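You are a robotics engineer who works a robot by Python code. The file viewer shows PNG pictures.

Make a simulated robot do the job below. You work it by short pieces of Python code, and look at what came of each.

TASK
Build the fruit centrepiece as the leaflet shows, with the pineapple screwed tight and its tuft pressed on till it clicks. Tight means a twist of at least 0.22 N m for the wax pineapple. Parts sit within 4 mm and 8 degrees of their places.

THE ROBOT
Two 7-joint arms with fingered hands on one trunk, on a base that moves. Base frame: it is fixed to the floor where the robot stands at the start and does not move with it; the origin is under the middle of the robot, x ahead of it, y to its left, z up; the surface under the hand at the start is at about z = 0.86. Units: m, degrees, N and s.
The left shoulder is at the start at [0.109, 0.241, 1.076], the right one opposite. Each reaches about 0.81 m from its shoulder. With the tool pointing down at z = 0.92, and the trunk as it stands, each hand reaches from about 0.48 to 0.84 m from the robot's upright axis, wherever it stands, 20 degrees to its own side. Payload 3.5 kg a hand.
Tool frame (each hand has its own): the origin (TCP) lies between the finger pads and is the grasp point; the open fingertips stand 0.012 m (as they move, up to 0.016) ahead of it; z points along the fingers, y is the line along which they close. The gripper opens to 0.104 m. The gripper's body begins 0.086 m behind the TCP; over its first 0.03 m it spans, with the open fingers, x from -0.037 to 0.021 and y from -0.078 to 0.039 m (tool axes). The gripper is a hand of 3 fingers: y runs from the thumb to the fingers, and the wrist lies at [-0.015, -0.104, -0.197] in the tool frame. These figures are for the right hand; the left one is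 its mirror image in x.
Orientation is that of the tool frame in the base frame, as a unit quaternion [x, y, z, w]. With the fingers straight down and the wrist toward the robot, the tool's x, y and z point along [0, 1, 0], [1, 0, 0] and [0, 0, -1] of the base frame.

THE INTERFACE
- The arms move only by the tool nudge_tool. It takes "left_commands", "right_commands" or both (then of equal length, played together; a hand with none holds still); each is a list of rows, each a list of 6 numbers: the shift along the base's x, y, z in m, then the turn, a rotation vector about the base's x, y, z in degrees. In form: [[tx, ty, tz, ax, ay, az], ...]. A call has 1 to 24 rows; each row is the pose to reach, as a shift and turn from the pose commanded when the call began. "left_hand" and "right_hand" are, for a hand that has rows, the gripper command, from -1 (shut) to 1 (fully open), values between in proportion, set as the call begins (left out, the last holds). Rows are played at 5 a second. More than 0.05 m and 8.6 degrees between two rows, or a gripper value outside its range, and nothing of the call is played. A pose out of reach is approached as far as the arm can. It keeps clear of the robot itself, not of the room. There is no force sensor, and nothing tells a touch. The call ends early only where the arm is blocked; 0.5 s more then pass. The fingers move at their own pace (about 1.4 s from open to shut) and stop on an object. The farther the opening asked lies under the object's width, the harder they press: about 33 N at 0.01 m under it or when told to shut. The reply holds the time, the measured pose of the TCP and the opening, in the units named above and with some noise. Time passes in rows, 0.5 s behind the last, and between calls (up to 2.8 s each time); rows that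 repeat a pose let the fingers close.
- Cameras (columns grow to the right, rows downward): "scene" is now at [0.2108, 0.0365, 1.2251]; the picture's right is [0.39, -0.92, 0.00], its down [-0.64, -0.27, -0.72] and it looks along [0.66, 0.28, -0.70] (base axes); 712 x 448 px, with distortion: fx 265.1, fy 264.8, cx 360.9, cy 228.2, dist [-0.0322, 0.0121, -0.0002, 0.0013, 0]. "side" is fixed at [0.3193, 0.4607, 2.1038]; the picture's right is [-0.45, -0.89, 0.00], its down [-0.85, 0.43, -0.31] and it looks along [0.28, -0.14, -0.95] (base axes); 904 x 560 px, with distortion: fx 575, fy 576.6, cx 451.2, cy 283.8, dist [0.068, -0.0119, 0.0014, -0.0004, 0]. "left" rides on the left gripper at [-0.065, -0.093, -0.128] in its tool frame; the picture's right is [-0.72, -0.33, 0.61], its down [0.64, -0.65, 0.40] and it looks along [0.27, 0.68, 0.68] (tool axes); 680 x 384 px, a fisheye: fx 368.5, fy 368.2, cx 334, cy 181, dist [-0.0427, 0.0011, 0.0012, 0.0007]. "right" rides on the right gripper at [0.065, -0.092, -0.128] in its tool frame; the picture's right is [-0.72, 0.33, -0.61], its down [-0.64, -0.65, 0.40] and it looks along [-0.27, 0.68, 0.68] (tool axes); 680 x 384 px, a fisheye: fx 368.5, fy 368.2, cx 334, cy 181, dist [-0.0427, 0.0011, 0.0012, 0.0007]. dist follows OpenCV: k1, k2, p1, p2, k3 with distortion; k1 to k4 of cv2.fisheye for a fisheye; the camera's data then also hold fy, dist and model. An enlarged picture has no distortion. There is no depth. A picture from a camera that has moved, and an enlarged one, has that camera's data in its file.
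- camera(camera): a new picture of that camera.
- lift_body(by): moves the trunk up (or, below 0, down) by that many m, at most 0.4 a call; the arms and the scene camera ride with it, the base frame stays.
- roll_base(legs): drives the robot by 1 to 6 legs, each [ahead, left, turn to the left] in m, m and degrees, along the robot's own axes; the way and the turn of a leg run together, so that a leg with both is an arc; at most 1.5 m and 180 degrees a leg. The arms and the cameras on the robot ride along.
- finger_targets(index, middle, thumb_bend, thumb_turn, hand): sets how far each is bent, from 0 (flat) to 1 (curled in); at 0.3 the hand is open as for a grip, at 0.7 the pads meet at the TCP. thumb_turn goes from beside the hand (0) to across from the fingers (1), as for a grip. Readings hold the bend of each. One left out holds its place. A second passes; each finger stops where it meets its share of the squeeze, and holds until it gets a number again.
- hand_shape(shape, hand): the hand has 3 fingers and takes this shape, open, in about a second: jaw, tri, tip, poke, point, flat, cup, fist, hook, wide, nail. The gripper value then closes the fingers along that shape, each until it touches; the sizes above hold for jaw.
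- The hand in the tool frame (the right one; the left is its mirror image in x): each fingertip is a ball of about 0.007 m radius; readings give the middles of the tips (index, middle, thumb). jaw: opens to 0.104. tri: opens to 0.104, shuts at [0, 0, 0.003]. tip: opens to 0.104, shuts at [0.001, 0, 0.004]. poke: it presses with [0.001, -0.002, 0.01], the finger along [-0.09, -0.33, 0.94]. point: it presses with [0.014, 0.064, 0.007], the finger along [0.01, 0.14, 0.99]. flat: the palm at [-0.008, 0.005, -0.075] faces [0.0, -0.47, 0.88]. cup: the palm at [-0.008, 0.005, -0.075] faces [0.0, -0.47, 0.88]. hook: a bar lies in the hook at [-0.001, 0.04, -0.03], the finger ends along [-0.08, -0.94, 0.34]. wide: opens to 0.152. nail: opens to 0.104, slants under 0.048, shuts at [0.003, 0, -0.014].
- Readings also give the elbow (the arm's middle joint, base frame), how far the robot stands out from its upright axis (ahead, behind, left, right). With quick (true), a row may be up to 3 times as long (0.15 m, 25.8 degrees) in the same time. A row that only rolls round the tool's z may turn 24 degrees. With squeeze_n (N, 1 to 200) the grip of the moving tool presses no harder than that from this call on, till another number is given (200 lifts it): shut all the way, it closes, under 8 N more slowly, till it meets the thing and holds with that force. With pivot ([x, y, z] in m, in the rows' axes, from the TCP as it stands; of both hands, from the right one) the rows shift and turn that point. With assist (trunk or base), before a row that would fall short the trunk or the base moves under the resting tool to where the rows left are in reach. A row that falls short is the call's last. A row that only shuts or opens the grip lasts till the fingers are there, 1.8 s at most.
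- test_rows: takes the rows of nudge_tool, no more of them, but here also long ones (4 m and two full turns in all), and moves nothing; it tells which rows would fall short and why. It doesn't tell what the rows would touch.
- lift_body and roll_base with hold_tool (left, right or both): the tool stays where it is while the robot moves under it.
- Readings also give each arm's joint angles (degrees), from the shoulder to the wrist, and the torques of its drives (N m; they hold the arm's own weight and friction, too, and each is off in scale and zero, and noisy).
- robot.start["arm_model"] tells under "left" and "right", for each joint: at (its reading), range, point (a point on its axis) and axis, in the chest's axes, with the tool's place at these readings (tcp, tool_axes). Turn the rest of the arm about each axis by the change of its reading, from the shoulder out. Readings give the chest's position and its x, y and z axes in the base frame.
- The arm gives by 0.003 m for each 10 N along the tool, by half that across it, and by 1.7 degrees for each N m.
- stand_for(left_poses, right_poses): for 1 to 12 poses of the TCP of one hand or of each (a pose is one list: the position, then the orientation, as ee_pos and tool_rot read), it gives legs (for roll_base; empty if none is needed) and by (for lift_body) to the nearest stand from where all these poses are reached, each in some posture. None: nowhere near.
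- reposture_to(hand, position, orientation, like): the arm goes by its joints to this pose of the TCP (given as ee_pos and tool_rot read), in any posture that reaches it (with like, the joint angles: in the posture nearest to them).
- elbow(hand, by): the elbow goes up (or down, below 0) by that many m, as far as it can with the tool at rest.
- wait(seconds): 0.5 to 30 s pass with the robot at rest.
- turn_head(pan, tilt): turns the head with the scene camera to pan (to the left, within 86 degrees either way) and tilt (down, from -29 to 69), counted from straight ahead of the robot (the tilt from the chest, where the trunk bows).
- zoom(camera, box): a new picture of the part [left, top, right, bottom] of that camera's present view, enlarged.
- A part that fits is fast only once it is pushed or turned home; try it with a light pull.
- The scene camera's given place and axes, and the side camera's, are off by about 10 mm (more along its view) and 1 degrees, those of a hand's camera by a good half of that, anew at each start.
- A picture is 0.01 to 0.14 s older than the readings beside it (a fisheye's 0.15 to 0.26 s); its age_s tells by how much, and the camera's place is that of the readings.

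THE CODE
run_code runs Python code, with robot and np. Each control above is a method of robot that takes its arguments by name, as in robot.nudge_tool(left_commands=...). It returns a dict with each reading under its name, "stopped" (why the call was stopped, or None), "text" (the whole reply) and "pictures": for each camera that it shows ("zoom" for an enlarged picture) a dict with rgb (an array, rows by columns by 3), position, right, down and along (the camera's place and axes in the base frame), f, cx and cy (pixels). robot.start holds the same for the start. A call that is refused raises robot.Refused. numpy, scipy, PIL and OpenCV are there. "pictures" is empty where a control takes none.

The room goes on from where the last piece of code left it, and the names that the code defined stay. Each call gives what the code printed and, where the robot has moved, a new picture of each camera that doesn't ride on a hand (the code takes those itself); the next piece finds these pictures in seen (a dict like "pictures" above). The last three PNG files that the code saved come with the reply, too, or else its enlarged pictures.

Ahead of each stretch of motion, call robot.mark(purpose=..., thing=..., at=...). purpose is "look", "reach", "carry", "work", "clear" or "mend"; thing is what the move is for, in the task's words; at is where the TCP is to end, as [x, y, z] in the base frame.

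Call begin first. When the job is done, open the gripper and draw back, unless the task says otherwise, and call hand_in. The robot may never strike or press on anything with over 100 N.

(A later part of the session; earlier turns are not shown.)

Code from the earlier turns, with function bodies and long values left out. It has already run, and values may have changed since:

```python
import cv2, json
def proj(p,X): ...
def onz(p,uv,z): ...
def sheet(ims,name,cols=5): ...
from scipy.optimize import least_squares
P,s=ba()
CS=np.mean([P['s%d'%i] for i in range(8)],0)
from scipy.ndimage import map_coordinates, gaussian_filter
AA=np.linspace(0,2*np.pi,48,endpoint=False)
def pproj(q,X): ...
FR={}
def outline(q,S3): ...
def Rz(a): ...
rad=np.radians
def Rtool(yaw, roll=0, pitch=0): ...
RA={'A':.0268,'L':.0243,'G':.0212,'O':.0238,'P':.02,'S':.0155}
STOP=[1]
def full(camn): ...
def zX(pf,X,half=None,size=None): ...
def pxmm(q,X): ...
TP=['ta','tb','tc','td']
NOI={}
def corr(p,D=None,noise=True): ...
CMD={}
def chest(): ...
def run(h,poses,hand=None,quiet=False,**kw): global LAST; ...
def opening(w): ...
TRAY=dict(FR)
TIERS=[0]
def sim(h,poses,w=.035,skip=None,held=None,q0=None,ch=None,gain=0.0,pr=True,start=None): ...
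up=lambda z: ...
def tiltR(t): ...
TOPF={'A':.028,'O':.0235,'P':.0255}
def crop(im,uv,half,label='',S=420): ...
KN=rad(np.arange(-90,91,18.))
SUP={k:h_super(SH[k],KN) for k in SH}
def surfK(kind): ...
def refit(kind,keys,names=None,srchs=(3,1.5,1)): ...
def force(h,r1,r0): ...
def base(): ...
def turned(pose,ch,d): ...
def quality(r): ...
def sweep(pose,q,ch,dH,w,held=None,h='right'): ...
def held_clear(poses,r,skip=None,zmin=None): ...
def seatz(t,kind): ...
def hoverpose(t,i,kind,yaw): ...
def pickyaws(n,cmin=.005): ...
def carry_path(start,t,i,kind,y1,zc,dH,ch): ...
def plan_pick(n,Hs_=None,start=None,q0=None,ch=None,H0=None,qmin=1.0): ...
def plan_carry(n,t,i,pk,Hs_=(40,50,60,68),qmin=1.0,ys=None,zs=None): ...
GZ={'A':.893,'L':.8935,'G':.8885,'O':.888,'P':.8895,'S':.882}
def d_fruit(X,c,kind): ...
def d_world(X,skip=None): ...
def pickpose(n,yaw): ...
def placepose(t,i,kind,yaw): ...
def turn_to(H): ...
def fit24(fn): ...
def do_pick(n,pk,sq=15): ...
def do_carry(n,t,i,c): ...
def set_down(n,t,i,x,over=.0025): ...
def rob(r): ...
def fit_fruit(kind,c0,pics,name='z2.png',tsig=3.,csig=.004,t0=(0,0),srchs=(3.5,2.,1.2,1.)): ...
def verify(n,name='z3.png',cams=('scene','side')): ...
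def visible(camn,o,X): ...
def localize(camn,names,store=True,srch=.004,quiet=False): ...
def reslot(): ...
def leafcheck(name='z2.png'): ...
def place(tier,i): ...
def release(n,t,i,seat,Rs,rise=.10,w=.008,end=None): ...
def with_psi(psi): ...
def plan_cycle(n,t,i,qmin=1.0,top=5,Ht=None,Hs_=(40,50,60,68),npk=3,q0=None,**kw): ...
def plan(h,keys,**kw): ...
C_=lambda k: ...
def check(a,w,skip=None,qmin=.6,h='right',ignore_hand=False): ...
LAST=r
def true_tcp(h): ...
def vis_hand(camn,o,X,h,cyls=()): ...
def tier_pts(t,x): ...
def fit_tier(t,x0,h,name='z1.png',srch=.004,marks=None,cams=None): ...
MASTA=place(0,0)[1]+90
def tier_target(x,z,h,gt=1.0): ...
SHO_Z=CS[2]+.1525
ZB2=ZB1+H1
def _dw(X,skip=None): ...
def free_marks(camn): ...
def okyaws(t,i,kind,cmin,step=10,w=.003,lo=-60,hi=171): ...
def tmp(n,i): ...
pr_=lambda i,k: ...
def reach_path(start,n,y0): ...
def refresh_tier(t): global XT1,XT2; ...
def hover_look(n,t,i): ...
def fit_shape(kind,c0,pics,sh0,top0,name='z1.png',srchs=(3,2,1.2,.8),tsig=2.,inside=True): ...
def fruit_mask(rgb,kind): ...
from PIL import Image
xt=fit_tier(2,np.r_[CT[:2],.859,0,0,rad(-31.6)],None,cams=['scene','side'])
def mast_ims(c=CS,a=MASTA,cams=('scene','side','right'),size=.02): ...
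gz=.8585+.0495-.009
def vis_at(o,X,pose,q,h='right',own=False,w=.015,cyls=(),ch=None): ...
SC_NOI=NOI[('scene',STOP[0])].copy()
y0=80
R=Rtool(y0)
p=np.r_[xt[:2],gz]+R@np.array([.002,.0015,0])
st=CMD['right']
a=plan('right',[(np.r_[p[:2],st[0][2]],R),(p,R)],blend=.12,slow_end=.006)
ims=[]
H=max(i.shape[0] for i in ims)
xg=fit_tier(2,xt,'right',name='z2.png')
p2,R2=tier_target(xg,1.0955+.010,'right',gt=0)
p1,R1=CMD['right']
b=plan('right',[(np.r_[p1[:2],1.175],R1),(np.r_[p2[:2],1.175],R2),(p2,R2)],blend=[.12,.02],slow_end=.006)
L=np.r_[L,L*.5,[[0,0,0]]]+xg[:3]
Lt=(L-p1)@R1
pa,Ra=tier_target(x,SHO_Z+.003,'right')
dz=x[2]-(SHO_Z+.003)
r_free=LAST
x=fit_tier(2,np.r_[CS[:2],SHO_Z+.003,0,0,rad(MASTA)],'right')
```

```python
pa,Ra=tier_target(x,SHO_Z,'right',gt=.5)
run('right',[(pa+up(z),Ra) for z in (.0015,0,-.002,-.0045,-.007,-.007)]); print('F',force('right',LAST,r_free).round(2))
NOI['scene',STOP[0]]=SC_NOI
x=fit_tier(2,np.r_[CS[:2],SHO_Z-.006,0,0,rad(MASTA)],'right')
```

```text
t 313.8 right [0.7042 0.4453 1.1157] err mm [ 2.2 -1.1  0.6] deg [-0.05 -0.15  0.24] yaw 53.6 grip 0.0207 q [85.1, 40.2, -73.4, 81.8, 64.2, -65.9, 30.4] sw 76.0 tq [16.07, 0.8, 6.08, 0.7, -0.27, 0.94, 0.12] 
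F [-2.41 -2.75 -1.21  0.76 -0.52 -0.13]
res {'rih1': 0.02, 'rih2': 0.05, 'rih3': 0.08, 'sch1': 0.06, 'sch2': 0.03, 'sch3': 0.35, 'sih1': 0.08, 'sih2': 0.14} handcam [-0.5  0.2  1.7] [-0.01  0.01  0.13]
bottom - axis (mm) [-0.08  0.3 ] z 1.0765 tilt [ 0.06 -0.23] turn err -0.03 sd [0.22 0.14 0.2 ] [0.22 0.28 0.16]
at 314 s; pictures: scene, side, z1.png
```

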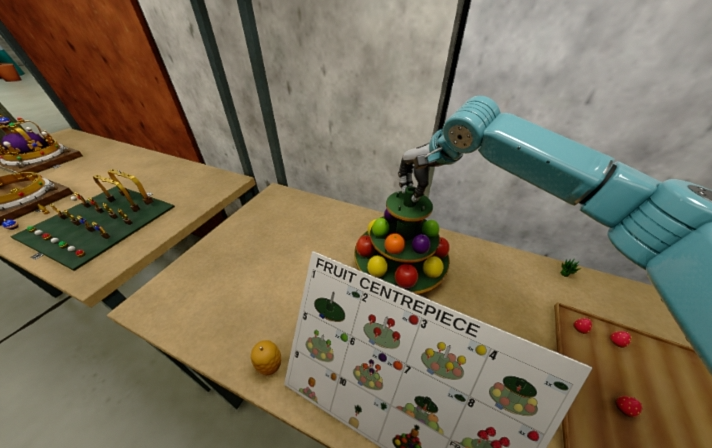

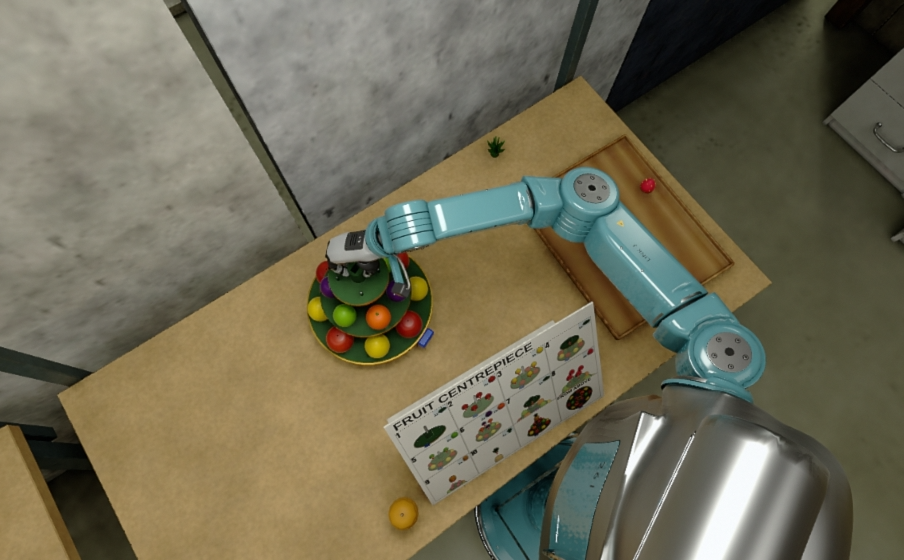

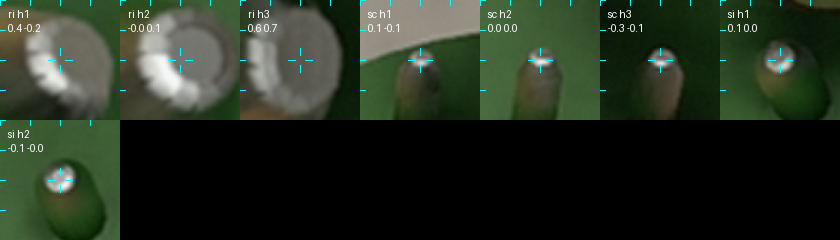

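```python
p0,R0=CMD['right']; D=x[2]-ZB2; pa=p0-up(D)
run('right',[(pa+up(z),R0) for z in (D-.004,D-.011,D-.019,D-.027,.007,.003,0,-.002,-.004,-.004)]); print('F',force('right',LAST,r_free).round(2))
NOI['scene',STOP[0]]=SC_NOI
x=fit_tier(2,np.r_[CS[:2],ZB2,0,0,rad(MASTA)],'right'); print(ZB2,LAST['right_fingertips'])
```

```text
t 315.8 right [0.7031 0.4454 1.0746] err mm [ 1.1 -1.   3.9] deg [ 0.05 -0.19  0.13] yaw 53.5 grip 0.0208 q [80.5, 40.0, -74.1, 81.3, 60.9, -61.6, 31.3] sw 79.0 tq [13.24, -0.99, 3.82, 0.57, 0.11, 0.63, 0.08] 
F [-2.44  1.1  -6.4   0.21 -0.38 -0.15]
res {'rih1': 0.04, 'rih2': 0.04, 'rih3': 0.05, 'sch1': 0.08, 'sch2': 0.12, 'sch3': 0.15, 'sih1': 0.32, 'sih2': 0.11} handcam [0.7 0.4 1. ] [-0.01  0.12  0.01]
bottom - axis (mm) [0.37 0.01] z 1.0357 tilt [-0.52 -0.73] turn err -2.64 sd [0.25 0.15 0.22] [0.24 0.33 0.18]
1.036098134669274 [[0.0048, 0.0173, 0.0029], [-0.0114, 0.0164, 0.0038], [0.0008, -0.0203, 0.0029]]
at 316 s; pictures: scene, side, z1.png
```

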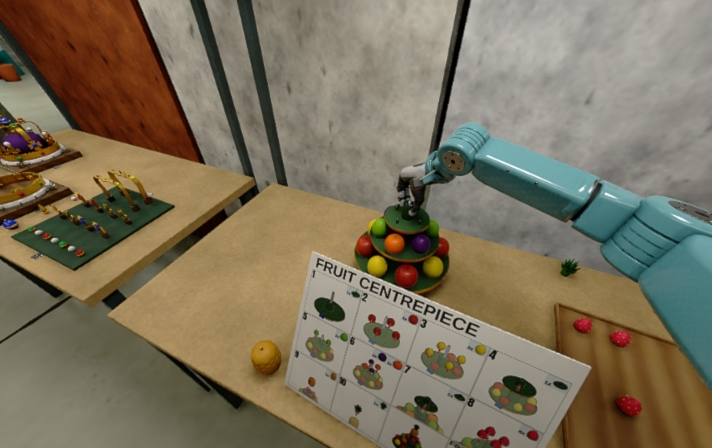

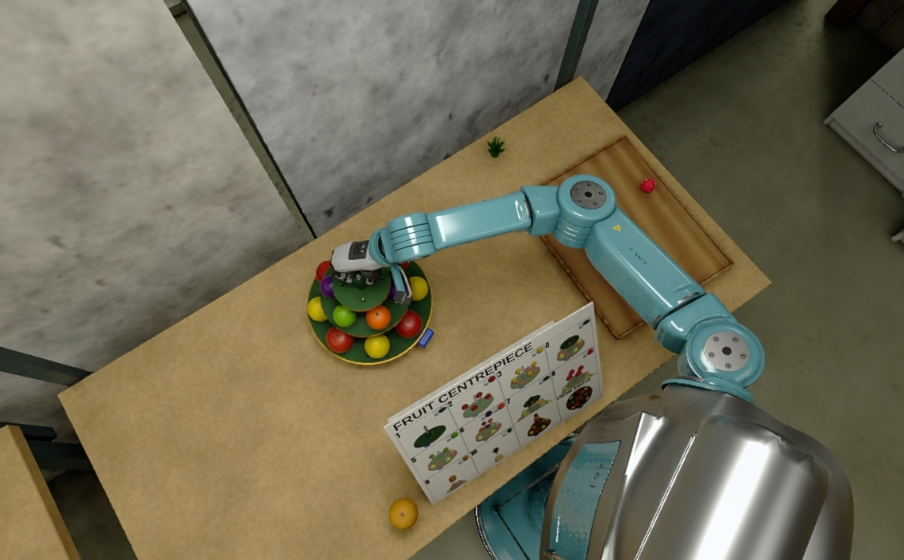

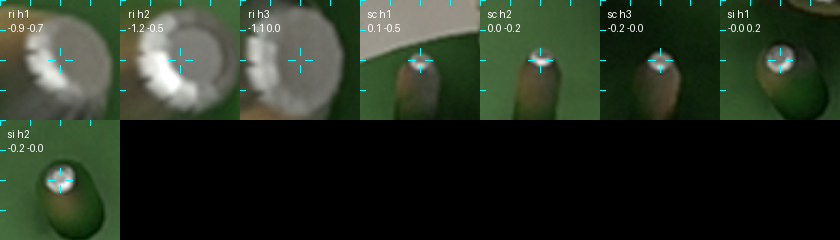

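```python
robot.mark(purpose='work',thing='top tier',at=(pa).tolist())
c_=np.r_[CS[:2],0]; rows=[]
for u,z in ((.5,-.003),(1,-.002),(1,-.002)):
    Rr=Rz(rad(2.5*u)); rows.append((c_+Rr@(pa+up(z)-c_),Rr@R0))
run('right',rows); NOI['scene',STOP[0]]=SC_NOI
x=fit_tier(2,np.r_[CS[:2],ZB2,0,0,rad(MASTA)],'right',name=None)
```

```text
t 316.5 right [0.7032 0.4453 1.0747] err mm [ 1.2 -1.1  2. ] deg [ 0.07 -0.22  0.02] yaw 55.9 grip 0.0207 q [80.4, 40.2, -73.8, 80.9, 62.6, -60.9, 28.0] sw 78.0 tq [14.39, 0.16, 4.92, 1.0, 0.08, 0.97, 0.08] 
res {'rih1': 0.21, 'rih2': 0.01, 'rih3': 0.11, 'sch1': 0.34, 'sch2': 0.05, 'sch3': 0.06, 'sih1': 0.11, 'sih2': 0.26} handcam [-0.3 -0.2  0.5] [-0.01  0.13  0.22]
bottom - axis (mm) [0.34 0.08] z 1.0355 tilt [-0.36 -0.8 ] turn err -1.68 sd [0.24 0.18 0.25] [0.26 0.32 0.18]
at 317 s; pictures: scene, side, 1383_zoom.png, 1386_zoom.png, 1389_zoom.png
```

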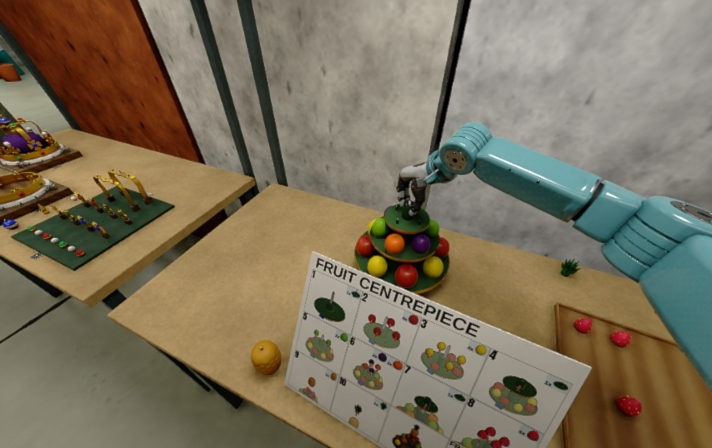

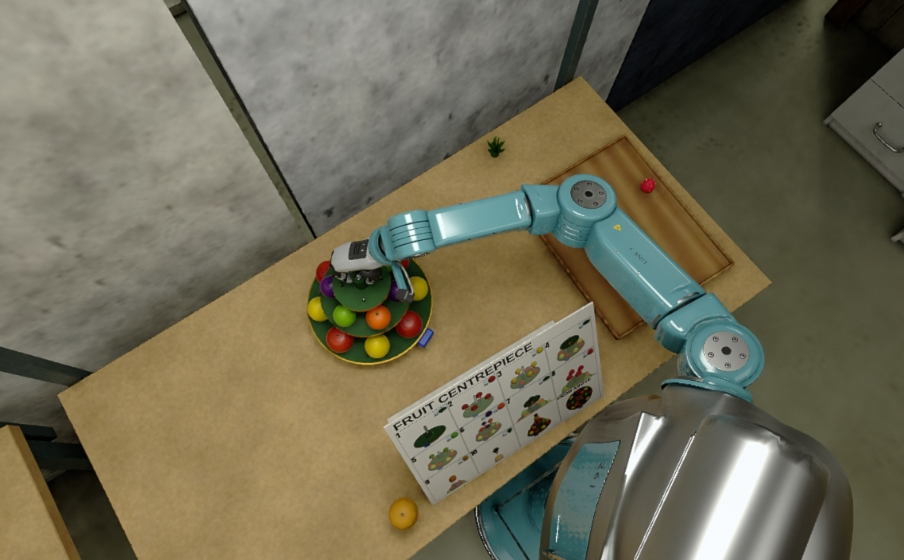

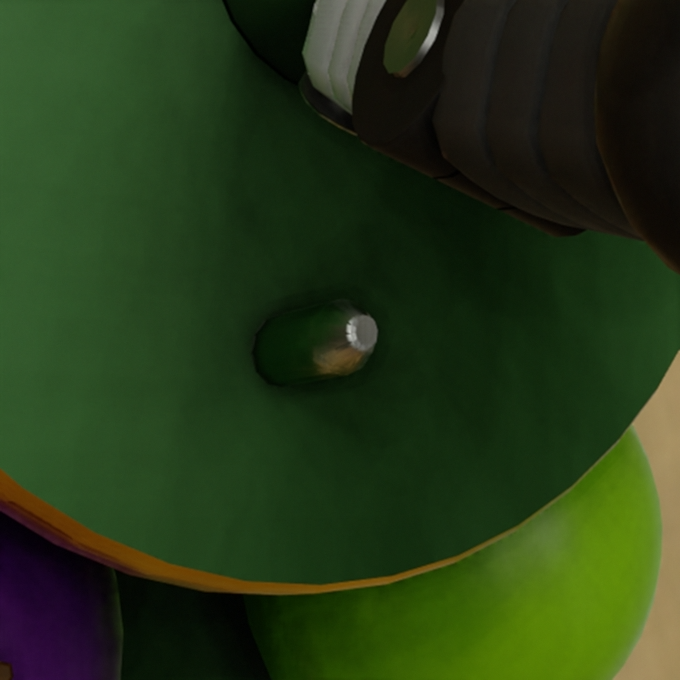

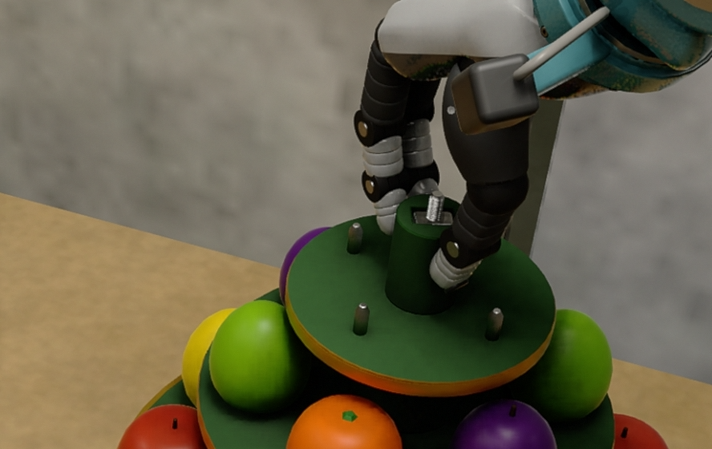

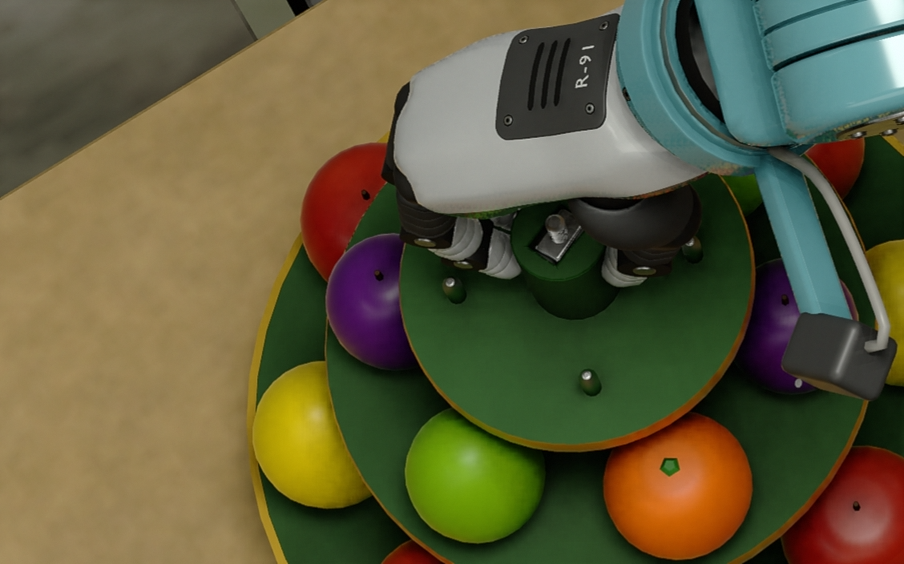

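```python
p0,R0=CMD['right']; robot.mark(purpose='clear',thing='top tier',at=(p0+up(.075)).tolist())
p1=p0+R0@[0,-.001,0]
a=[CMD['right']]+plan('right',[(p1+up(.004),R0),(p1+up(.075),R0)],blend=.002,slow_start=.008,slow_end=.014); run('right',a,hand=opening(.050))
NOI['scene',STOP[0]]=SC_NOI
XT2=fit_tier(2,x,'right',cams=['scene','side'],name='z2.png'); TIERS[0]=2
for k,X in enumerate(tier_pts(2,XT2)): P['v%d'%k]=X
print([P['v%d'%k].round(4) for k in range(4)])
ims=[]
for n in ('S1','S2','S4','S3'):
    for cam in ('scene','side'):
        pf=full(cam); z=zX(pf,FR[n],size=.03)
        if z is not None: ims.append(crop(z['rgb'],proj(corr(z),FR[n]),pxmm(corr(z),FR[n])*28,n+cam,300))
sheet(ims,'z1.png',4)
print(SUP['S'],TOPF.get('S'),RA['S'],GZ['S']); 
```

```text
t 319.2 right [0.7028 0.4457 1.1488] err mm [1.4 0.2 1.1] deg [ 0.07 -0.22  0.02] yaw 55.9 grip 0.0489 q [88.4, 40.1, -72.3, 81.0, 67.9, -68.5, 26.6] sw 76.0 tq [16.46, 0.32, 5.84, -0.18, -0.16, 0.72, 0.05] 
res {'sch0': 0.02, 'sch1': 0.25, 'sch2': 0.17, 'sch3': 0.18, 'sih0': 0.17, 'sih1': 0.18, 'sih2': 0.11, 'sih3': 0.24} handcam [0. 0. 0.] [0. 0. 0.]
bottom - axis (mm) [-0.11  0.26] z 1.0349 tilt [-0.05  0.21] turn err -1.87 sd [0.18 0.12 0.19] [0.25 0.24 0.11]
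[array([0.7404, 0.4342, 1.0575]), array([0.7142, 0.4814, 1.0575]), array([0.667 , 0.4552, 1.0577]), array([0.6932, 0.408 , 1.0577])]
[0.0183 0.0195 0.0205 0.0206 0.0188 0.0161 0.0139 0.0143 0.0165 0.0182 0.0185] None 0.0161 0.882
at 319 s; pictures: scene, side, z2.png, z1.png
```

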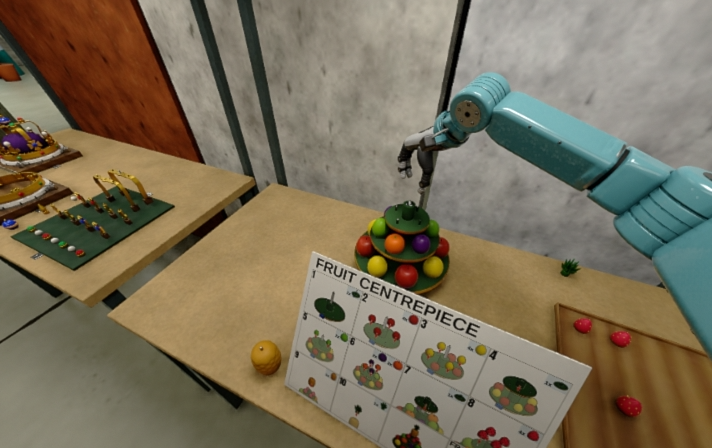

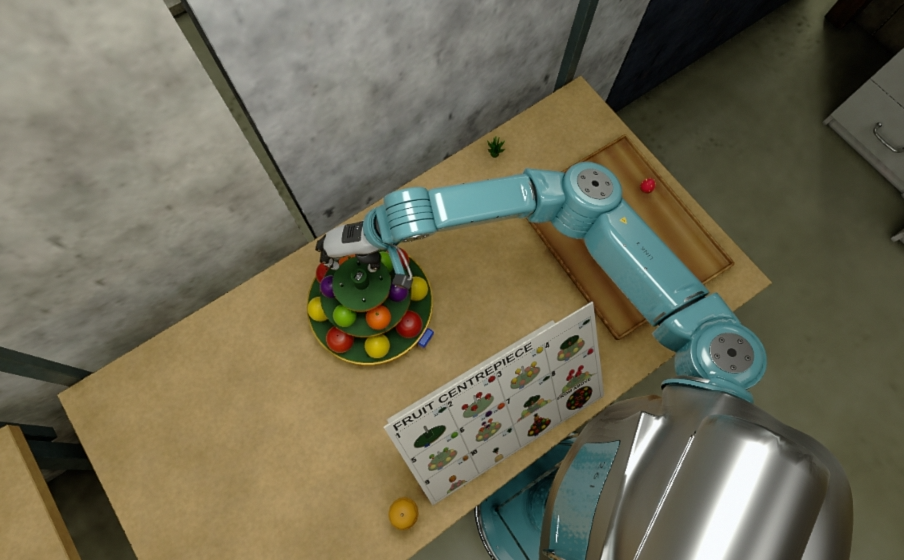

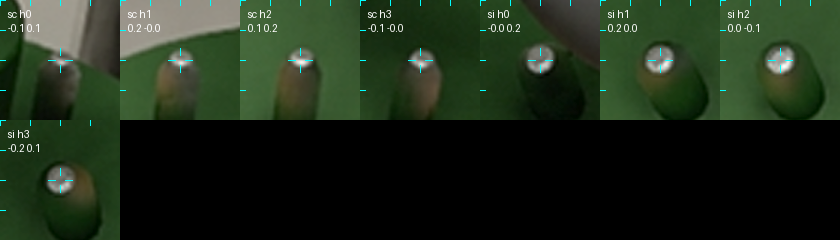

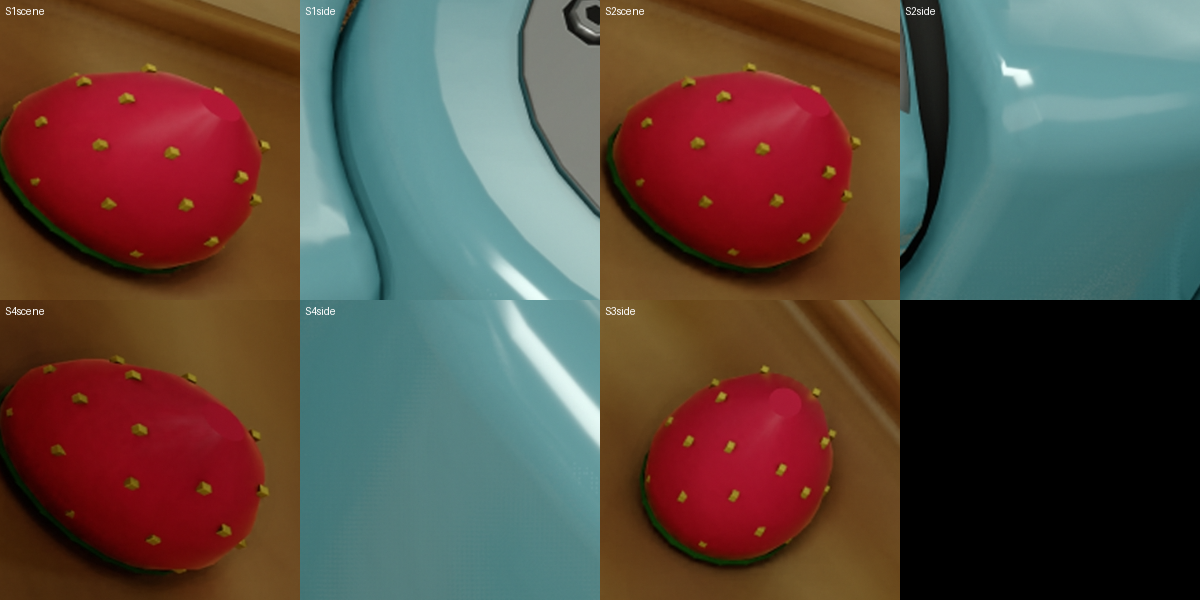

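```python
print(np.degrees(KN).round(0))
localize('scene',free_marks('scene'),store=False)
SP={}
for n,cam in (('S1','scene'),('S2','scene'),('S4','scene'),('S3','side')):
    SP[n]=zX(full(cam),FR[n],size=.028)
def virt(p,X,half=.028,N=420):
    # re-projected view, looking straight at X with base z up
    q=corr(p); a=np.array(X)-q['position']; L=np.linalg.norm(a); a/=L; r_=np.cross(a,[0,0,1.]); r_/=np.linalg.norm(r_); d_=np.cross(a,r_)
    g=np.linspace(-half,half,N); U,V=np.meshgrid(g,g); W=np.array(X)+U[...,None]*r_+V[...,None]*d_
    uv=pproj(q,W.reshape(-1,3)).reshape(N,N,2).astype(np.float32)
    im=cv2.remap(p['rgb'],uv[...,0],uv[...,1],cv2.INTER_CUBIC)
    def pj(Y):
        Y=np.atleast_2d(Y)-q['position']; s=L/(Y@a); return np.c_[(Y@r_)*s,(Y@d_)*s]/(2*half)*(N-1)+(N-1)/2
    return im,pj,np.degrees(np.arcsin(-a[2]))
ims=[]
for n,p in SP.items():
    im,pj,el=virt(p,FR[n],N=400); im=(255*(im/255.)**.7).astype(np.uint8); print(n,el)
    hull=cv2.convexHull((pj(surfK('S')+FR[n])*16).astype(np.int32)); cv2.polylines(im,[hull],True,(0,255,255),1,cv2.LINE_AA,4); ims.append(im)
Image.fromarray(np.hstack(ims)).save('z1.png')
```

```text
[-90. -72. -54. -36. -18.   0.  18.  36.  54.  72.  90.]
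scene shift [-0.4  0.2 -0. ] [-0.01 -0.03  0.01] pins {'v0': 5.3, 'v1': 0.1, 'v2': 0.3, 'v3': 0.3}
S1 41.06056016139708
S2 43.05918923418051
S4 46.914599491816716
S3 56.49475164871121
at 319 s; pictures: z1.png
```

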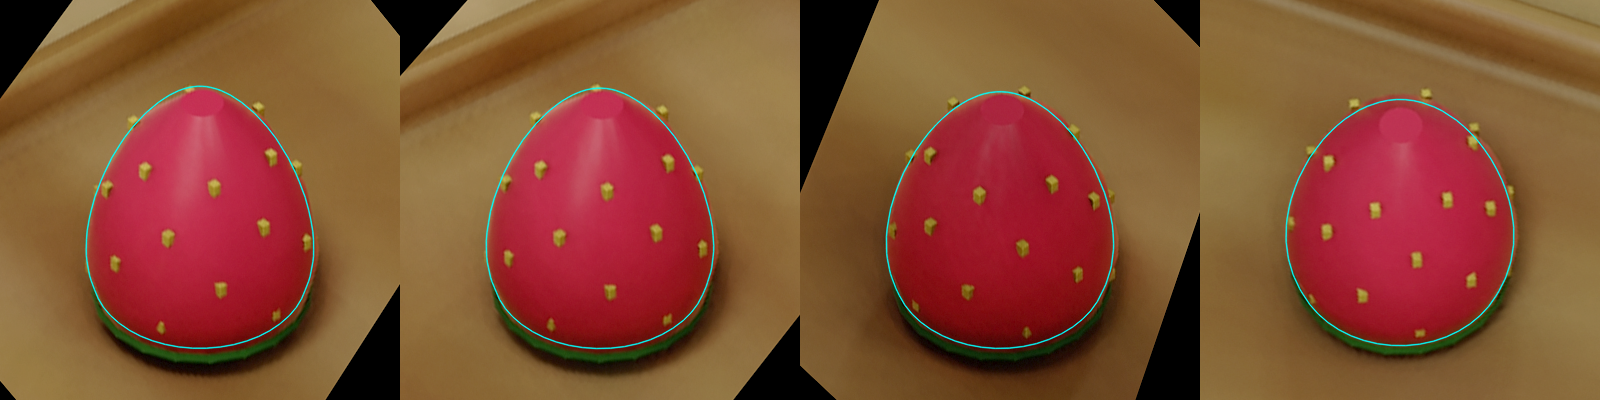

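```python
def seeds(p,X,rmax=.026):
    q=corr(p); k=pxmm(q,X); w=gaussian_filter(p['rgb'].astype(float),(.6,.6,0))+1
    red=((w[...,0]>2.2*w[...,1])&(w[...,2]>.75*w[...,1])&(w[...,0]>25))
    yel=(w[...,1]>.55*w[...,0])&(w[...,2]<.62*w[...,1])&(w[...,1]>18)&(w[...,1]<1.1*w[...,0])
    n,lab,stt,cen=cv2.connectedComponentsWithStats(yel.astype(np.uint8)); out=[]; c=proj(q,X)
    for i in range(1,n):
        a=stt[i,4]/k/k
        if .7<a<9 and np.linalg.norm(cen[i]-c)<rmax*1000*k*1.4:
            th=np.arange(16)*np.pi/8; rr=np.sqrt(stt[i,4]/np.pi)+1.0*k; pts=cen[i]+rr*np.c_[np.cos(th),np.sin(th)]
            if map_coordinates(red.astype(float),[pts[:,1],pts[:,0]],order=1).mean()>.7: out.append(cen[i])
    return np.array(out).reshape(-1,2)
S0=surfK('S'); prof=np.c_[np.hypot(S0[:,0],S0[:,1]),S0[:,2]][::len(AA)]; prof=prof[np.argsort(prof[:,1])]
SD={}
for n,p in SP.items():
    q=corr(p); U=seeds(p,FR[n]); SD[n]=U; rows=[]
    for u in U:
        zs=np.linspace(.021,-.019,400); Y=np.array([onz(q,u,FR[n][2]+z) for z in zs])-FR[n]; d=np.hypot(Y[:,0],Y[:,1])-np.interp(zs,prof[:,1],prof[:,0])-.0006
        i=np.argmax(d<0) if (d<0).any() else np.argmin(d); rows.append((round(zs[i]*1000,1),round(np.hypot(*Y[i,:2])*1000,1),round(np.degrees(np.arctan2(Y[i,1],Y[i,0]))%360)))
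    print(n,sorted(rows))
```

```text
S1 [(np.float64(-10.0), np.float64(16.6), 128), (np.float64(-2.9), np.float64(15.9), 157), (np.float64(-2.6), np.float64(15.8), 98), (np.float64(4.1), np.float64(13.6), 187), (np.float64(4.3), np.float64(13.6), 127), (np.float64(10.6), np.float64(10.4), 220), (np.float64(10.9), np.float64(10.1), 158), (np.float64(11.1), np.float64(10.1), 97)]
S2 [(np.float64(-9.8), np.float64(16.6), 128), (np.float64(-2.7), np.float64(15.8), 157), (np.float64(-2.5), np.float64(15.7), 98), (np.float64(4.2), np.float64(13.6), 187), (np.float64(4.4), np.float64(13.5), 127), (np.float64(10.7), np.float64(10.3), 220), (np.float64(11.1), np.float64(10.1), 158), (np.float64(11.2), np.float64(10.0), 96)]
S4 [(np.float64(-9.8), np.float64(16.6), 150), (np.float64(-2.9), np.float64(15.8), 181), (np.float64(-2.5), np.float64(15.7), 121), (np.float64(4.0), np.float64(13.7), 212), (np.float64(4.4), np.float64(13.5), 151), (np.float64(4.7), np.float64(13.4), 91), (np.float64(10.9), np.float64(10.1), 183), (np.float64(11.2), np.float64(10.0), 121), (np.float64(11.3), np.float64(10.0), 59)]
S3 [(np.float64(-2.2), np.float64(15.7), 157), (np.float64(-2.0), np.float64(15.7), 97), (np.float64(4.7), np.float64(13.5), 188), (np.float64(4.8), np.float64(13.3), 127), (np.float64(5.0), np.float64(13.3), 67), (np.float64(11.2), np.float64(10.0), 33), (np.float64(11.3), np.float64(10.0), 159), (np.float64(11.4), np.float64(9.8), 97)]
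at 319 s; pictures: none, as the robot has not moved
```

```python
RING=np.array([[-.0097,.0166],[-.0025,.0158],[.0044,.0135],[.0111,.0101]])
def seedpts(x,ring=None):
    ring=RING if ring is None else ring
    a=np.array([[x[5]+rad(60*k+30*(j%2)) for k in range(6)] for j in range(4)])
    L=np.stack([ring[:,1:]*np.cos(a),ring[:,1:]*np.sin(a),ring[:,:1]+0*a],-1).reshape(-1,3); Nn=np.stack([np.cos(a),np.sin(a),np.array([0,.22,.42,.62])[:,None]+0*a],-1).reshape(-1,3)
    T=tiltR(x[3:5]); return x[:3]+L@T.T,(Nn/np.linalg.norm(Nn,axis=1,keepdims=True))@T.T
def assoc(q,U,x,sh=np.zeros(3)):
    X,Nn=seedpts(x); v=q['position']-X; v/=np.linalg.norm(v,axis=1,keepdims=True); ok=np.where((v*Nn).sum(1)>.1)[0]
    if not len(U): return np.zeros(0,int),np.zeros(0)
    D=np.linalg.norm(pproj(q,X[ok]+sh)[None]-U[:,None],axis=2)/pxmm(q,x[:3]); return ok[D.argmin(1)],D.min(1)
SY={'S1':7.5,'S2':7.5,'S4':31,'S3':7.5}
xs={n:np.r_[FR[n],0,0,rad(SY[n])] for n in SP}; ID={n:assoc(corr(SP[n]),SD[n],xs[n])[0] for n in SP}
def f(y):
    ring=y[:8].reshape(4,2); r=[]
    for i,n in enumerate(SP):
        x=np.r_[y[8+3*i:10+3*i],FR[n][2],0,0,y[10+3*i]]; q=corr(SP[n]); r+=[((pproj(q,seedpts(x,ring)[0][ID[n]])-SD[n])/pxmm(q,x[:3])).ravel()/.1,(x[:2]-FR[n][:2])/.0005]
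    return np.concatenate(r)
s=least_squares(f,np.r_[RING.ravel(),np.concatenate([[*FR[n][:2],rad(SY[n])] for n in SP])],x_scale=.001); RING=s.x[:8].reshape(4,2); print(RING*1000,np.sqrt((s.fun**2).mean())*.1)
for i,n in enumerate(SP): SY[n]=np.degrees(s.x[10+3*i]); print(n,(s.x[8+3*i:10+3*i]-FR[n][:2])*1000,SY[n])
def fit_straw(c0,yaw0,pics,name='z1.png',tsig=5.,csig=.004,t0=(0,0)):
    qs=[corr(p) for p in pics]; Us=[seeds(p,c0) for p in pics]; sg=[.0002 if p['cam']=='side' else .0003 if (p['cam'],p['stop']) in NOI else .001 for p in pics]
    sh=lambda x,i:x[6+2*i]*qs[i]['right']+x[7+2*i]*qs[i]['down']; best=None; rng=np.random.default_rng(0)
    for tr in range(14):
        x=np.r_[c0,t0,rad(yaw0),np.zeros(2*len(pics))].astype(float)
        if tr: x[:3]+=rng.normal(0,.002,3); x[5]+=rad(rng.normal(0,12))
        for sc_ in (1.5,.6,.2,.12):
            A=[assoc(q,U,x,sh(x,i)) for i,(q,U) in enumerate(zip(qs,Us))]
            def f(x):
                X=seedpts(x)[0]; r=[(x[3:5]-t0)/rad(tsig),(x[:3]-c0)/csig,[(x[5]-rad(yaw0))/rad(20)]]
                for i,(q,U,(j,_)) in enumerate(zip(qs,Us,A)):
                    r.append(x[6+2*i:8+2*i]/sg[i])
                    if len(U): r.append(rob(((pproj(q,X[j]+sh(x,i))-U)/pxmm(q,x[:3])).ravel()/sc_))
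                return np.concatenate(r)
            s=least_squares(f,x,x_scale=[.001]*3+[.03]*3+[.001]*2*len(pics),max_nfev=15); x=s.x
        if best is None or s.cost<best.cost: best=s
        e=np.concatenate([assoc(q,U,best.x,sh(best.x,i))[1] for i,(q,U) in enumerate(zip(qs,Us))])
        if len(e)>=6 and (e<.35).mean()>.8 and best.cost<4+1.5*len(e): break
    x=best.x; ims=[]; ne=[]
    for i,(p,q,U) in enumerate(zip(pics,qs,Us)):
        im=(255*(p['rgb']/255.)**.7).astype(np.uint8); c=x[:3]+sh(x,i); j,e=assoc(q,U,x,sh(x,i)); ne.append('%d/%d'%((e<.35).sum(),len(e))); km=pxmm(q,c)
        cv2.polylines(im,[np.round(outline(q,surfK('S')@tiltR(x[3:5]).T+c)*16).astype(np.int32)],False,(0,255,255),1,cv2.LINE_AA,4)
        for u in pproj(q,seedpts(x)[0]+sh(x,i))[j]: cv2.circle(im,tuple(np.round(u*16).astype(int)),int(16*1.5*km),(0,255,255),1,cv2.LINE_AA,4)
        ims.append(crop(im,proj(q,x[:3]),km*32,p['cam']+' shift %.1f %.1f'%tuple(x[6+2*i:8+2*i]*1000),380))
    if name: sheet(ims,name,len(ims))
    cov=np.sqrt(np.diag(np.linalg.inv(best.jac.T@best.jac)))
    return x[:6],ne,'sd %s mm %s deg'%((cov[:3]*1000).round(1),np.degrees(cov[3:5]).round(1))
x_,ne,sd=fit_straw(FR['S1']+[.002,-.001,.001],0,[SP['S1']]); print(x_[:3]-FR['S1'],np.degrees(x_[3:]),ne,sd)
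ZB2=1.0352
for i in range(4): print(i,place(2,i)[0].round(4),[(y,round(c*1000,1)) for y,c in okyaws(2,i,'S',.002,lo=-90)])
```

```text
[[-10.1424  16.2905]
 [ -2.6869  15.7141]
 [  4.3562  13.4995]
 [ 11.3921  10.3099]] 0.039201423475601946
S1 [-0.4037 -0.0377] 6.14943283930726
S2 [-0.1915 -0.1438] 6.211043670026658
S4 [-0.1508 -0.2875] 29.556620813610834
S3 [ 0.0661 -0.4441] 6.429082546930442
[-0.0002 -0.0002 -0.0002] [-0.1165 -0.1556  6.1381] ['8/8'] sd [1.6 1.  1.7] mm [0.5 0.7] deg
0 [0.7404 0.4342 1.045 ] [(-90, np.float64(4.8)), (-80, np.float64(4.8)), (-70, np.float64(4.8)), (-60, np.float64(2.7)), (40, np.float64(4.0)), (50, np.float64(4.8)), (60, np.float64(4.8)), (70, np.float64(4.8)), (80, np.float64(4.8)), (90, np.float64(4.8)), (100, np.float64(4.8))]
1 [0.7142 0.4814 1.045 ] [(-40, np.float64(4.8)), (-30, np.float64(4.8)), (-20, np.float64(4.8)), (-10, np.float64(4.8)), (0, np.float64(4.8)), (10, np.float64(4.8)), (20, np.float64(4.8)), (30, np.float64(2.8)), (130, np.float64(4.4)), (140, np.float64(4.8)), (150, np.float64(4.8)), (160, np.float64(4.8)), (170, np.float64(4.8))]
2 [0.667  0.4552 1.0452] [(-90, np.float64(4.8)), (-80, np.float64(4.8)), (50, np.float64(4.8)), (60, np.float64(4.8)), (70, np.float64(4.8)), (80, np.float64(4.8)), (90, np.float64(4.8)), (100, np.float64(4.8)), (110, np.float64(4.8)), (120, np.float64(2.5))]
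3 [0.6932 0.408  1.0452] [(-50, np.float64(4.2)), (-40, np.float64(4.8)), (-30, np.float64(4.8)), (-20, np.float64(4.8)), (-10, np.float64(4.8)), (0, np.float64(4.8)), (10, np.float64(4.8)), (140, np.float64(4.8)), (150, np.float64(4.8)), (160, np.float64(4.8)), (170, np.float64(4.8))]
at 319 s; pictures: z1.png
```

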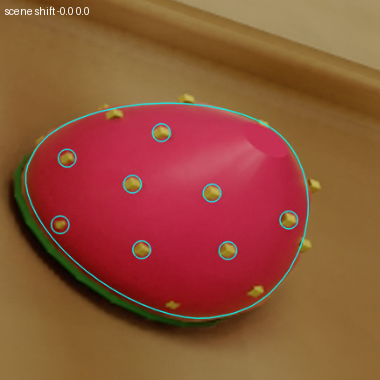

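```python
import time
for i,n in enumerate(SP): FR[n]=np.r_[s.x[8+3*i:10+3*i],FR[n][2]] if False else FR[n]
print(TRAY.keys(),chest())
t0=time.time()
YS={0:[(60,.005),(75,.005),(90,.005)],1:[(-10,.005),(0,.005),(15,.005)],2:[(60,.005),(75,.005),(95,.005)],3:[(-15,.005),(0,.005),(150,.005)]}
for n in ('S1','S2','S4','S3'):
    pks=plan_pick(n,[base()[2]],qmin=.7); print(n,[(p['y'],round(p['ql'],1),round(p['cost'],1),round(p['psi'])) for p in pks],time.time()-t0)
for i in range(4):
    for y,_ in YS[i]:
        p,R=placepose(2,i,'S',y); st=CMD['right']
        a=plan('right',[(np.r_[p[:2],st[0][2]],R),(p,R)]); print(i,y,end=' '); sim('right',a,.016)
```

```text
dict_keys(['S1', 'S2', 'S3', 'S4']) (array([0.1109, 0.2132, 1.299 ]), array([[ 0.7483, -0.6616,  0.0491],
       [ 0.6602,  0.7499,  0.0433],
       [-0.0655,  0.    ,  0.9979]]))
S1 [(-70, np.float64(1.3), 4.6, 117), (-60, np.float64(1.3), 4.6, 119), (-50, np.float64(1.3), 4.4, 122), (-40, np.float64(1.3), 4.4, 124)] 1.651453971862793
S2 [(-70, np.float64(1.3), 4.6, 109), (-60, np.float64(1.3), 4.4, 111), (-50, np.float64(1.3), 4.2, 113), (-40, np.float64(1.3), 4.0, 115), (-30, np.float64(1.3), 4.0, 118)] 2.9349493980407715
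S4 [(20, np.float64(0.7), 4.2, 121), (30, np.float64(0.9), 4.0, 125), (40, np.float64(1.0), 4.0, 128), (50, np.float64(0.9), 4.0, 119), (60, np.float64(0.9), 4.0, 118), (70, np.float64(0.9), 4.0, 120), (80, np.float64(0.9), 4.0, 124), (90, np.float64(1.0), 4.2, 130)] 6.34363317489624
S3 [(-10, np.float64(0.9), 4.6, 130), (0, np.float64(0.8), 4.6, 128), (10, np.float64(0.8), 4.6, 114), (20, np.float64(0.8), 4.6, 108)] 7.946775913238525
0 60 n 6 hand 0.005 leaf 0.169 arm 0.086 margin 47(j6) err 0.000 dq 9 psi 75..78 end 78 L 0.510 [ 80.  38. -74.  69.  70. -57.  12.]
0 75 n 8 hand 0.005 leaf 0.184 arm 0.083 margin 48(j6) err 0.000 dq 13 psi 73..76 end 75 L 0.528 [ 80.  37. -70.  62.  83. -58. -13.]
0 90 n 9 hand 0.005 leaf 0.192 arm 0.083 margin 44(j6) err 0.000 dq 14 psi 70..76 end 71 L 0.550 [ 80.  32. -67.  50.  93. -64. -38.]
1 -10 n 13 hand 0.005 leaf 0.159 arm 0.088 margin 18(j6) err 0.000 dq 10 psi 77..81 end 81 L 0.549 [ 86.  12. -82.  50.  43. -90.  89.]
1 0 n 12 hand 0.005 leaf 0.159 arm 0.089 margin 22(j6) err 0.000 dq 9 psi 77..81 end 81 L 0.536 [ 86.  17. -82.  58.  44. -86.  83.]
1 15 n 10 hand 0.005 leaf 0.152 arm 0.089 margin 30(j6) err 0.000 dq 9 psi 77..81 end 81 L 0.520 [ 85.  22. -81.  65.  45. -78.  72.]
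2 60 n 6 hand 0.005 leaf 0.105 arm 0.084 margin 46(j6) err 0.000 dq 3 psi 76..79 end 79 L 0.466 [ 80.  39. -76.  85.  61. -61.  30.]
2 75 n 8 hand 0.005 leaf 0.118 arm 0.083 margin 47(j6) err 0.000 dq 7 psi 75..77 end 77 L 0.481 [ 79.  39. -74.  80.  73. -58.   7.]
2 95 n 10 hand 0.005 leaf 0.146 arm 0.079 margin 45(j6) err 0.000 dq 10 psi 71..76 end 74 L 0.510 [ 78.  36. -69.  69.  89. -62. -26.]
3 -15 n 14 hand 0.005 leaf 0.140 arm 0.087 margin 8(j6) err 0.000 dq 10 psi 77..81 end 81 L 0.486 [  84.   28.  -81.   78.   44. -101.  102.]
3 0 n 12 hand 0.005 leaf 0.139 arm 0.087 margin 15(j6) err 0.000 dq 10 psi 77..82 end 82 L 0.466 [ 83.  33. -81.  85.  44. -93.  91.]
3 150 n 17 hand 0.005 leaf 0.188 arm 0.101 margin 12(j6) err 0.019 dq 20 psi 66..91 end 79 L 0.582 [  88.   16.  -78.   16.  114.  -99. -107.]
at 319 s; pictures: none, as the robot has not moved
```

```python
def cyc(n,i,y0,y1,start,q0,zc=1.135,pr=True):
    a=reach_path(start,n,y0); 
    if pr: print(n,'pick',y0,end=' ')
    r1=sim('right',a,.024,n,q0=q0,pr=pr)
    b=carry_path(a[-1],2,i,'S',y1,zc,0,chest()); sp=placepose(2,i,'S',y1)
    if pr: print('   place',i,y1,end=' ')
    r2=sim('right',b+[sp],.016,n,q0=r1['q'],pr=pr)
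    far=[x for x in b if np.linalg.norm(x[0][:2]-sp[0][:2])>.004 and np.linalg.norm(x[0][:2]-a[-1][0][:2])>.004]
    if pr: print('   held clear %.3f'%held_clear(far,.019,n))
    e=(sp[0]+up(.075),sp[1]); r3=sim('right',[(sp[0]+up(z),sp[1]) for z in(.03,.06,.075)],.02,n,q0=r2['q'],pr=False)
    return e,r3['q'],min(quality(r1),quality(r2)),len(a)+len(b)
q=np.array(LAST['right_joint angles']); st=CMD['right']
for n,i,y0,y1 in [('S1',1,-40,10),('S2',3,-30,5),('S3',0,-10,60),('S4',2,40,65)]:
    st,q,ql,nr=cyc(n,i,y0,y1,st,q)
```

```text
S1 pick -40 n 22 hand 0.005 leaf 0.154 arm 0.109 margin 27(j4) err 0.000 dq 7 psi 77..124 end 124 L 0.451 [ 58.  88. -98.  90.  40. -54. 116.]
   place 1 10 n 24 hand 0.005 leaf 0.156 arm 0.085 margin 17(j6) err 0.000 dq 8 psi 78..122 end 79 L 0.524 [ 84.  20. -79.  63.  43. -82.  75.]
   held clear 0.013
S2 pick -30 n 20 hand 0.005 leaf 0.146 arm 0.106 margin 16(j6) err 0.000 dq 8 psi 78..118 end 118 L 0.430 [ 55.  84. -92.  96.  35. -59. 115.]
   place 3 5 n 20 hand 0.005 leaf 0.138 arm 0.081 margin 14(j6) err 0.000 dq 7 psi 77..116 end 79 L 0.460 [ 80.  34. -77.  87.  42. -92.  85.]
   held clear 0.038
S3 pick -10 n 23 hand 0.005 leaf 0.120 arm 0.102 margin 11(j3) err 0.000 dq 9 psi 77..137 end 133 L 0.476 [  90.  114. -136.   82.   45.   -9.   67.]
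   place 0 60 n 27 hand 0.005 leaf 0.127 arm 0.045 margin 16(j3) err 0.000 dq 15 psi 53..143 end 55 L 0.510 [ 67.  32. -47.  69.  55. -69.   5.]
   held clear 0.033
S4 pick 40 n 20 hand 0.005 leaf 0.070 arm 0.072 margin 16(j4) err 0.000 dq 16 psi 53..149 end 144 L 0.394 [  68.  112. -126.  106.   70.    7.    9.]
   place 2 65 n 23 hand 0.005 leaf 0.066 arm 0.134 margin -1(j2) err 0.007 dq 35 psi 104..152 end 126 L 0.465 [-64. 148.  46.  86.  93. -28.  32.]
   held clear 0.030
at 319 s; pictures: none, as the robot has not moved
```

```python
PA=np.array([.292,.557,.90]); TU=np.array([.9345,.0165,.885]); ims=[]; PAP={};TUP={}
for X,D,half in ((PA,PAP,.055),(TU,TUP,.045)):
    for cam in ('scene','side'):
        p=zX(full(cam),X,size=half*1.3); D[cam]=p
        im,pj,el=virt(p,X,half=half,N=500); im=(255*(im/255.)**.7).astype(np.uint8); print(cam,el)
        for z in np.arange(.859,.96,.01):
            u=pj(np.r_[X[:2],z])[0]; cv2.circle(im,tuple(np.round(u).astype(int)),2,(0,255,255),-1)
        ims.append(im)
Image.fromarray(np.vstack([np.hstack(ims[:2]),np.hstack(ims[2:])])).save('z1.png')
print(robot.start['arm_model']['right'])
```

```text
scene 62.38028803775103
side 85.10084449266854
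scene 36.83532590931042
side 58.12997812218971
{'at': [119.68, 36.78, -52.75, 98.34, 74.81, -115.16, 52.44], 'range': [[-66.0, 170.0], [-23.0, 147.0], [-147.0, 147.0], [2.0, 144.0], [-164.0, 164.0], [-115.0, 115.0], [-172.0, 172.0]], 'point': [[0.02, -0.1735, 0.0], [0.02, -0.2405, 0.0], [0.083, -0.2947, 0.0359], [0.2332, -0.4028, 0.1415], [0.2545, -0.3532, 0.218], [0.2568, -0.2174, 0.3498], [0.2998, -0.2174, 0.3155]], 'axis': [[0.0, -1.0, 0.0], [0.4951, 0.0, -0.8688], [0.6959, -0.5988, 0.3965], [-0.709, -0.4848, 0.5121], [0.0123, 0.7176, 0.6963], [0.4946, -0.6096, 0.6195], [0.7813, -0.0003, -0.6241]], 'slides': [False, False, False, False, False, False, False], 'tcp': [0.407, -0.2024, 0.1847], 'tool_axes': [[0.0002, 1.0, -0.0002], [0.9687, -0.0002, 0.2484], [0.2484, -0.0003, -0.9687]]}
at 319 s; pictures: z1.png
```

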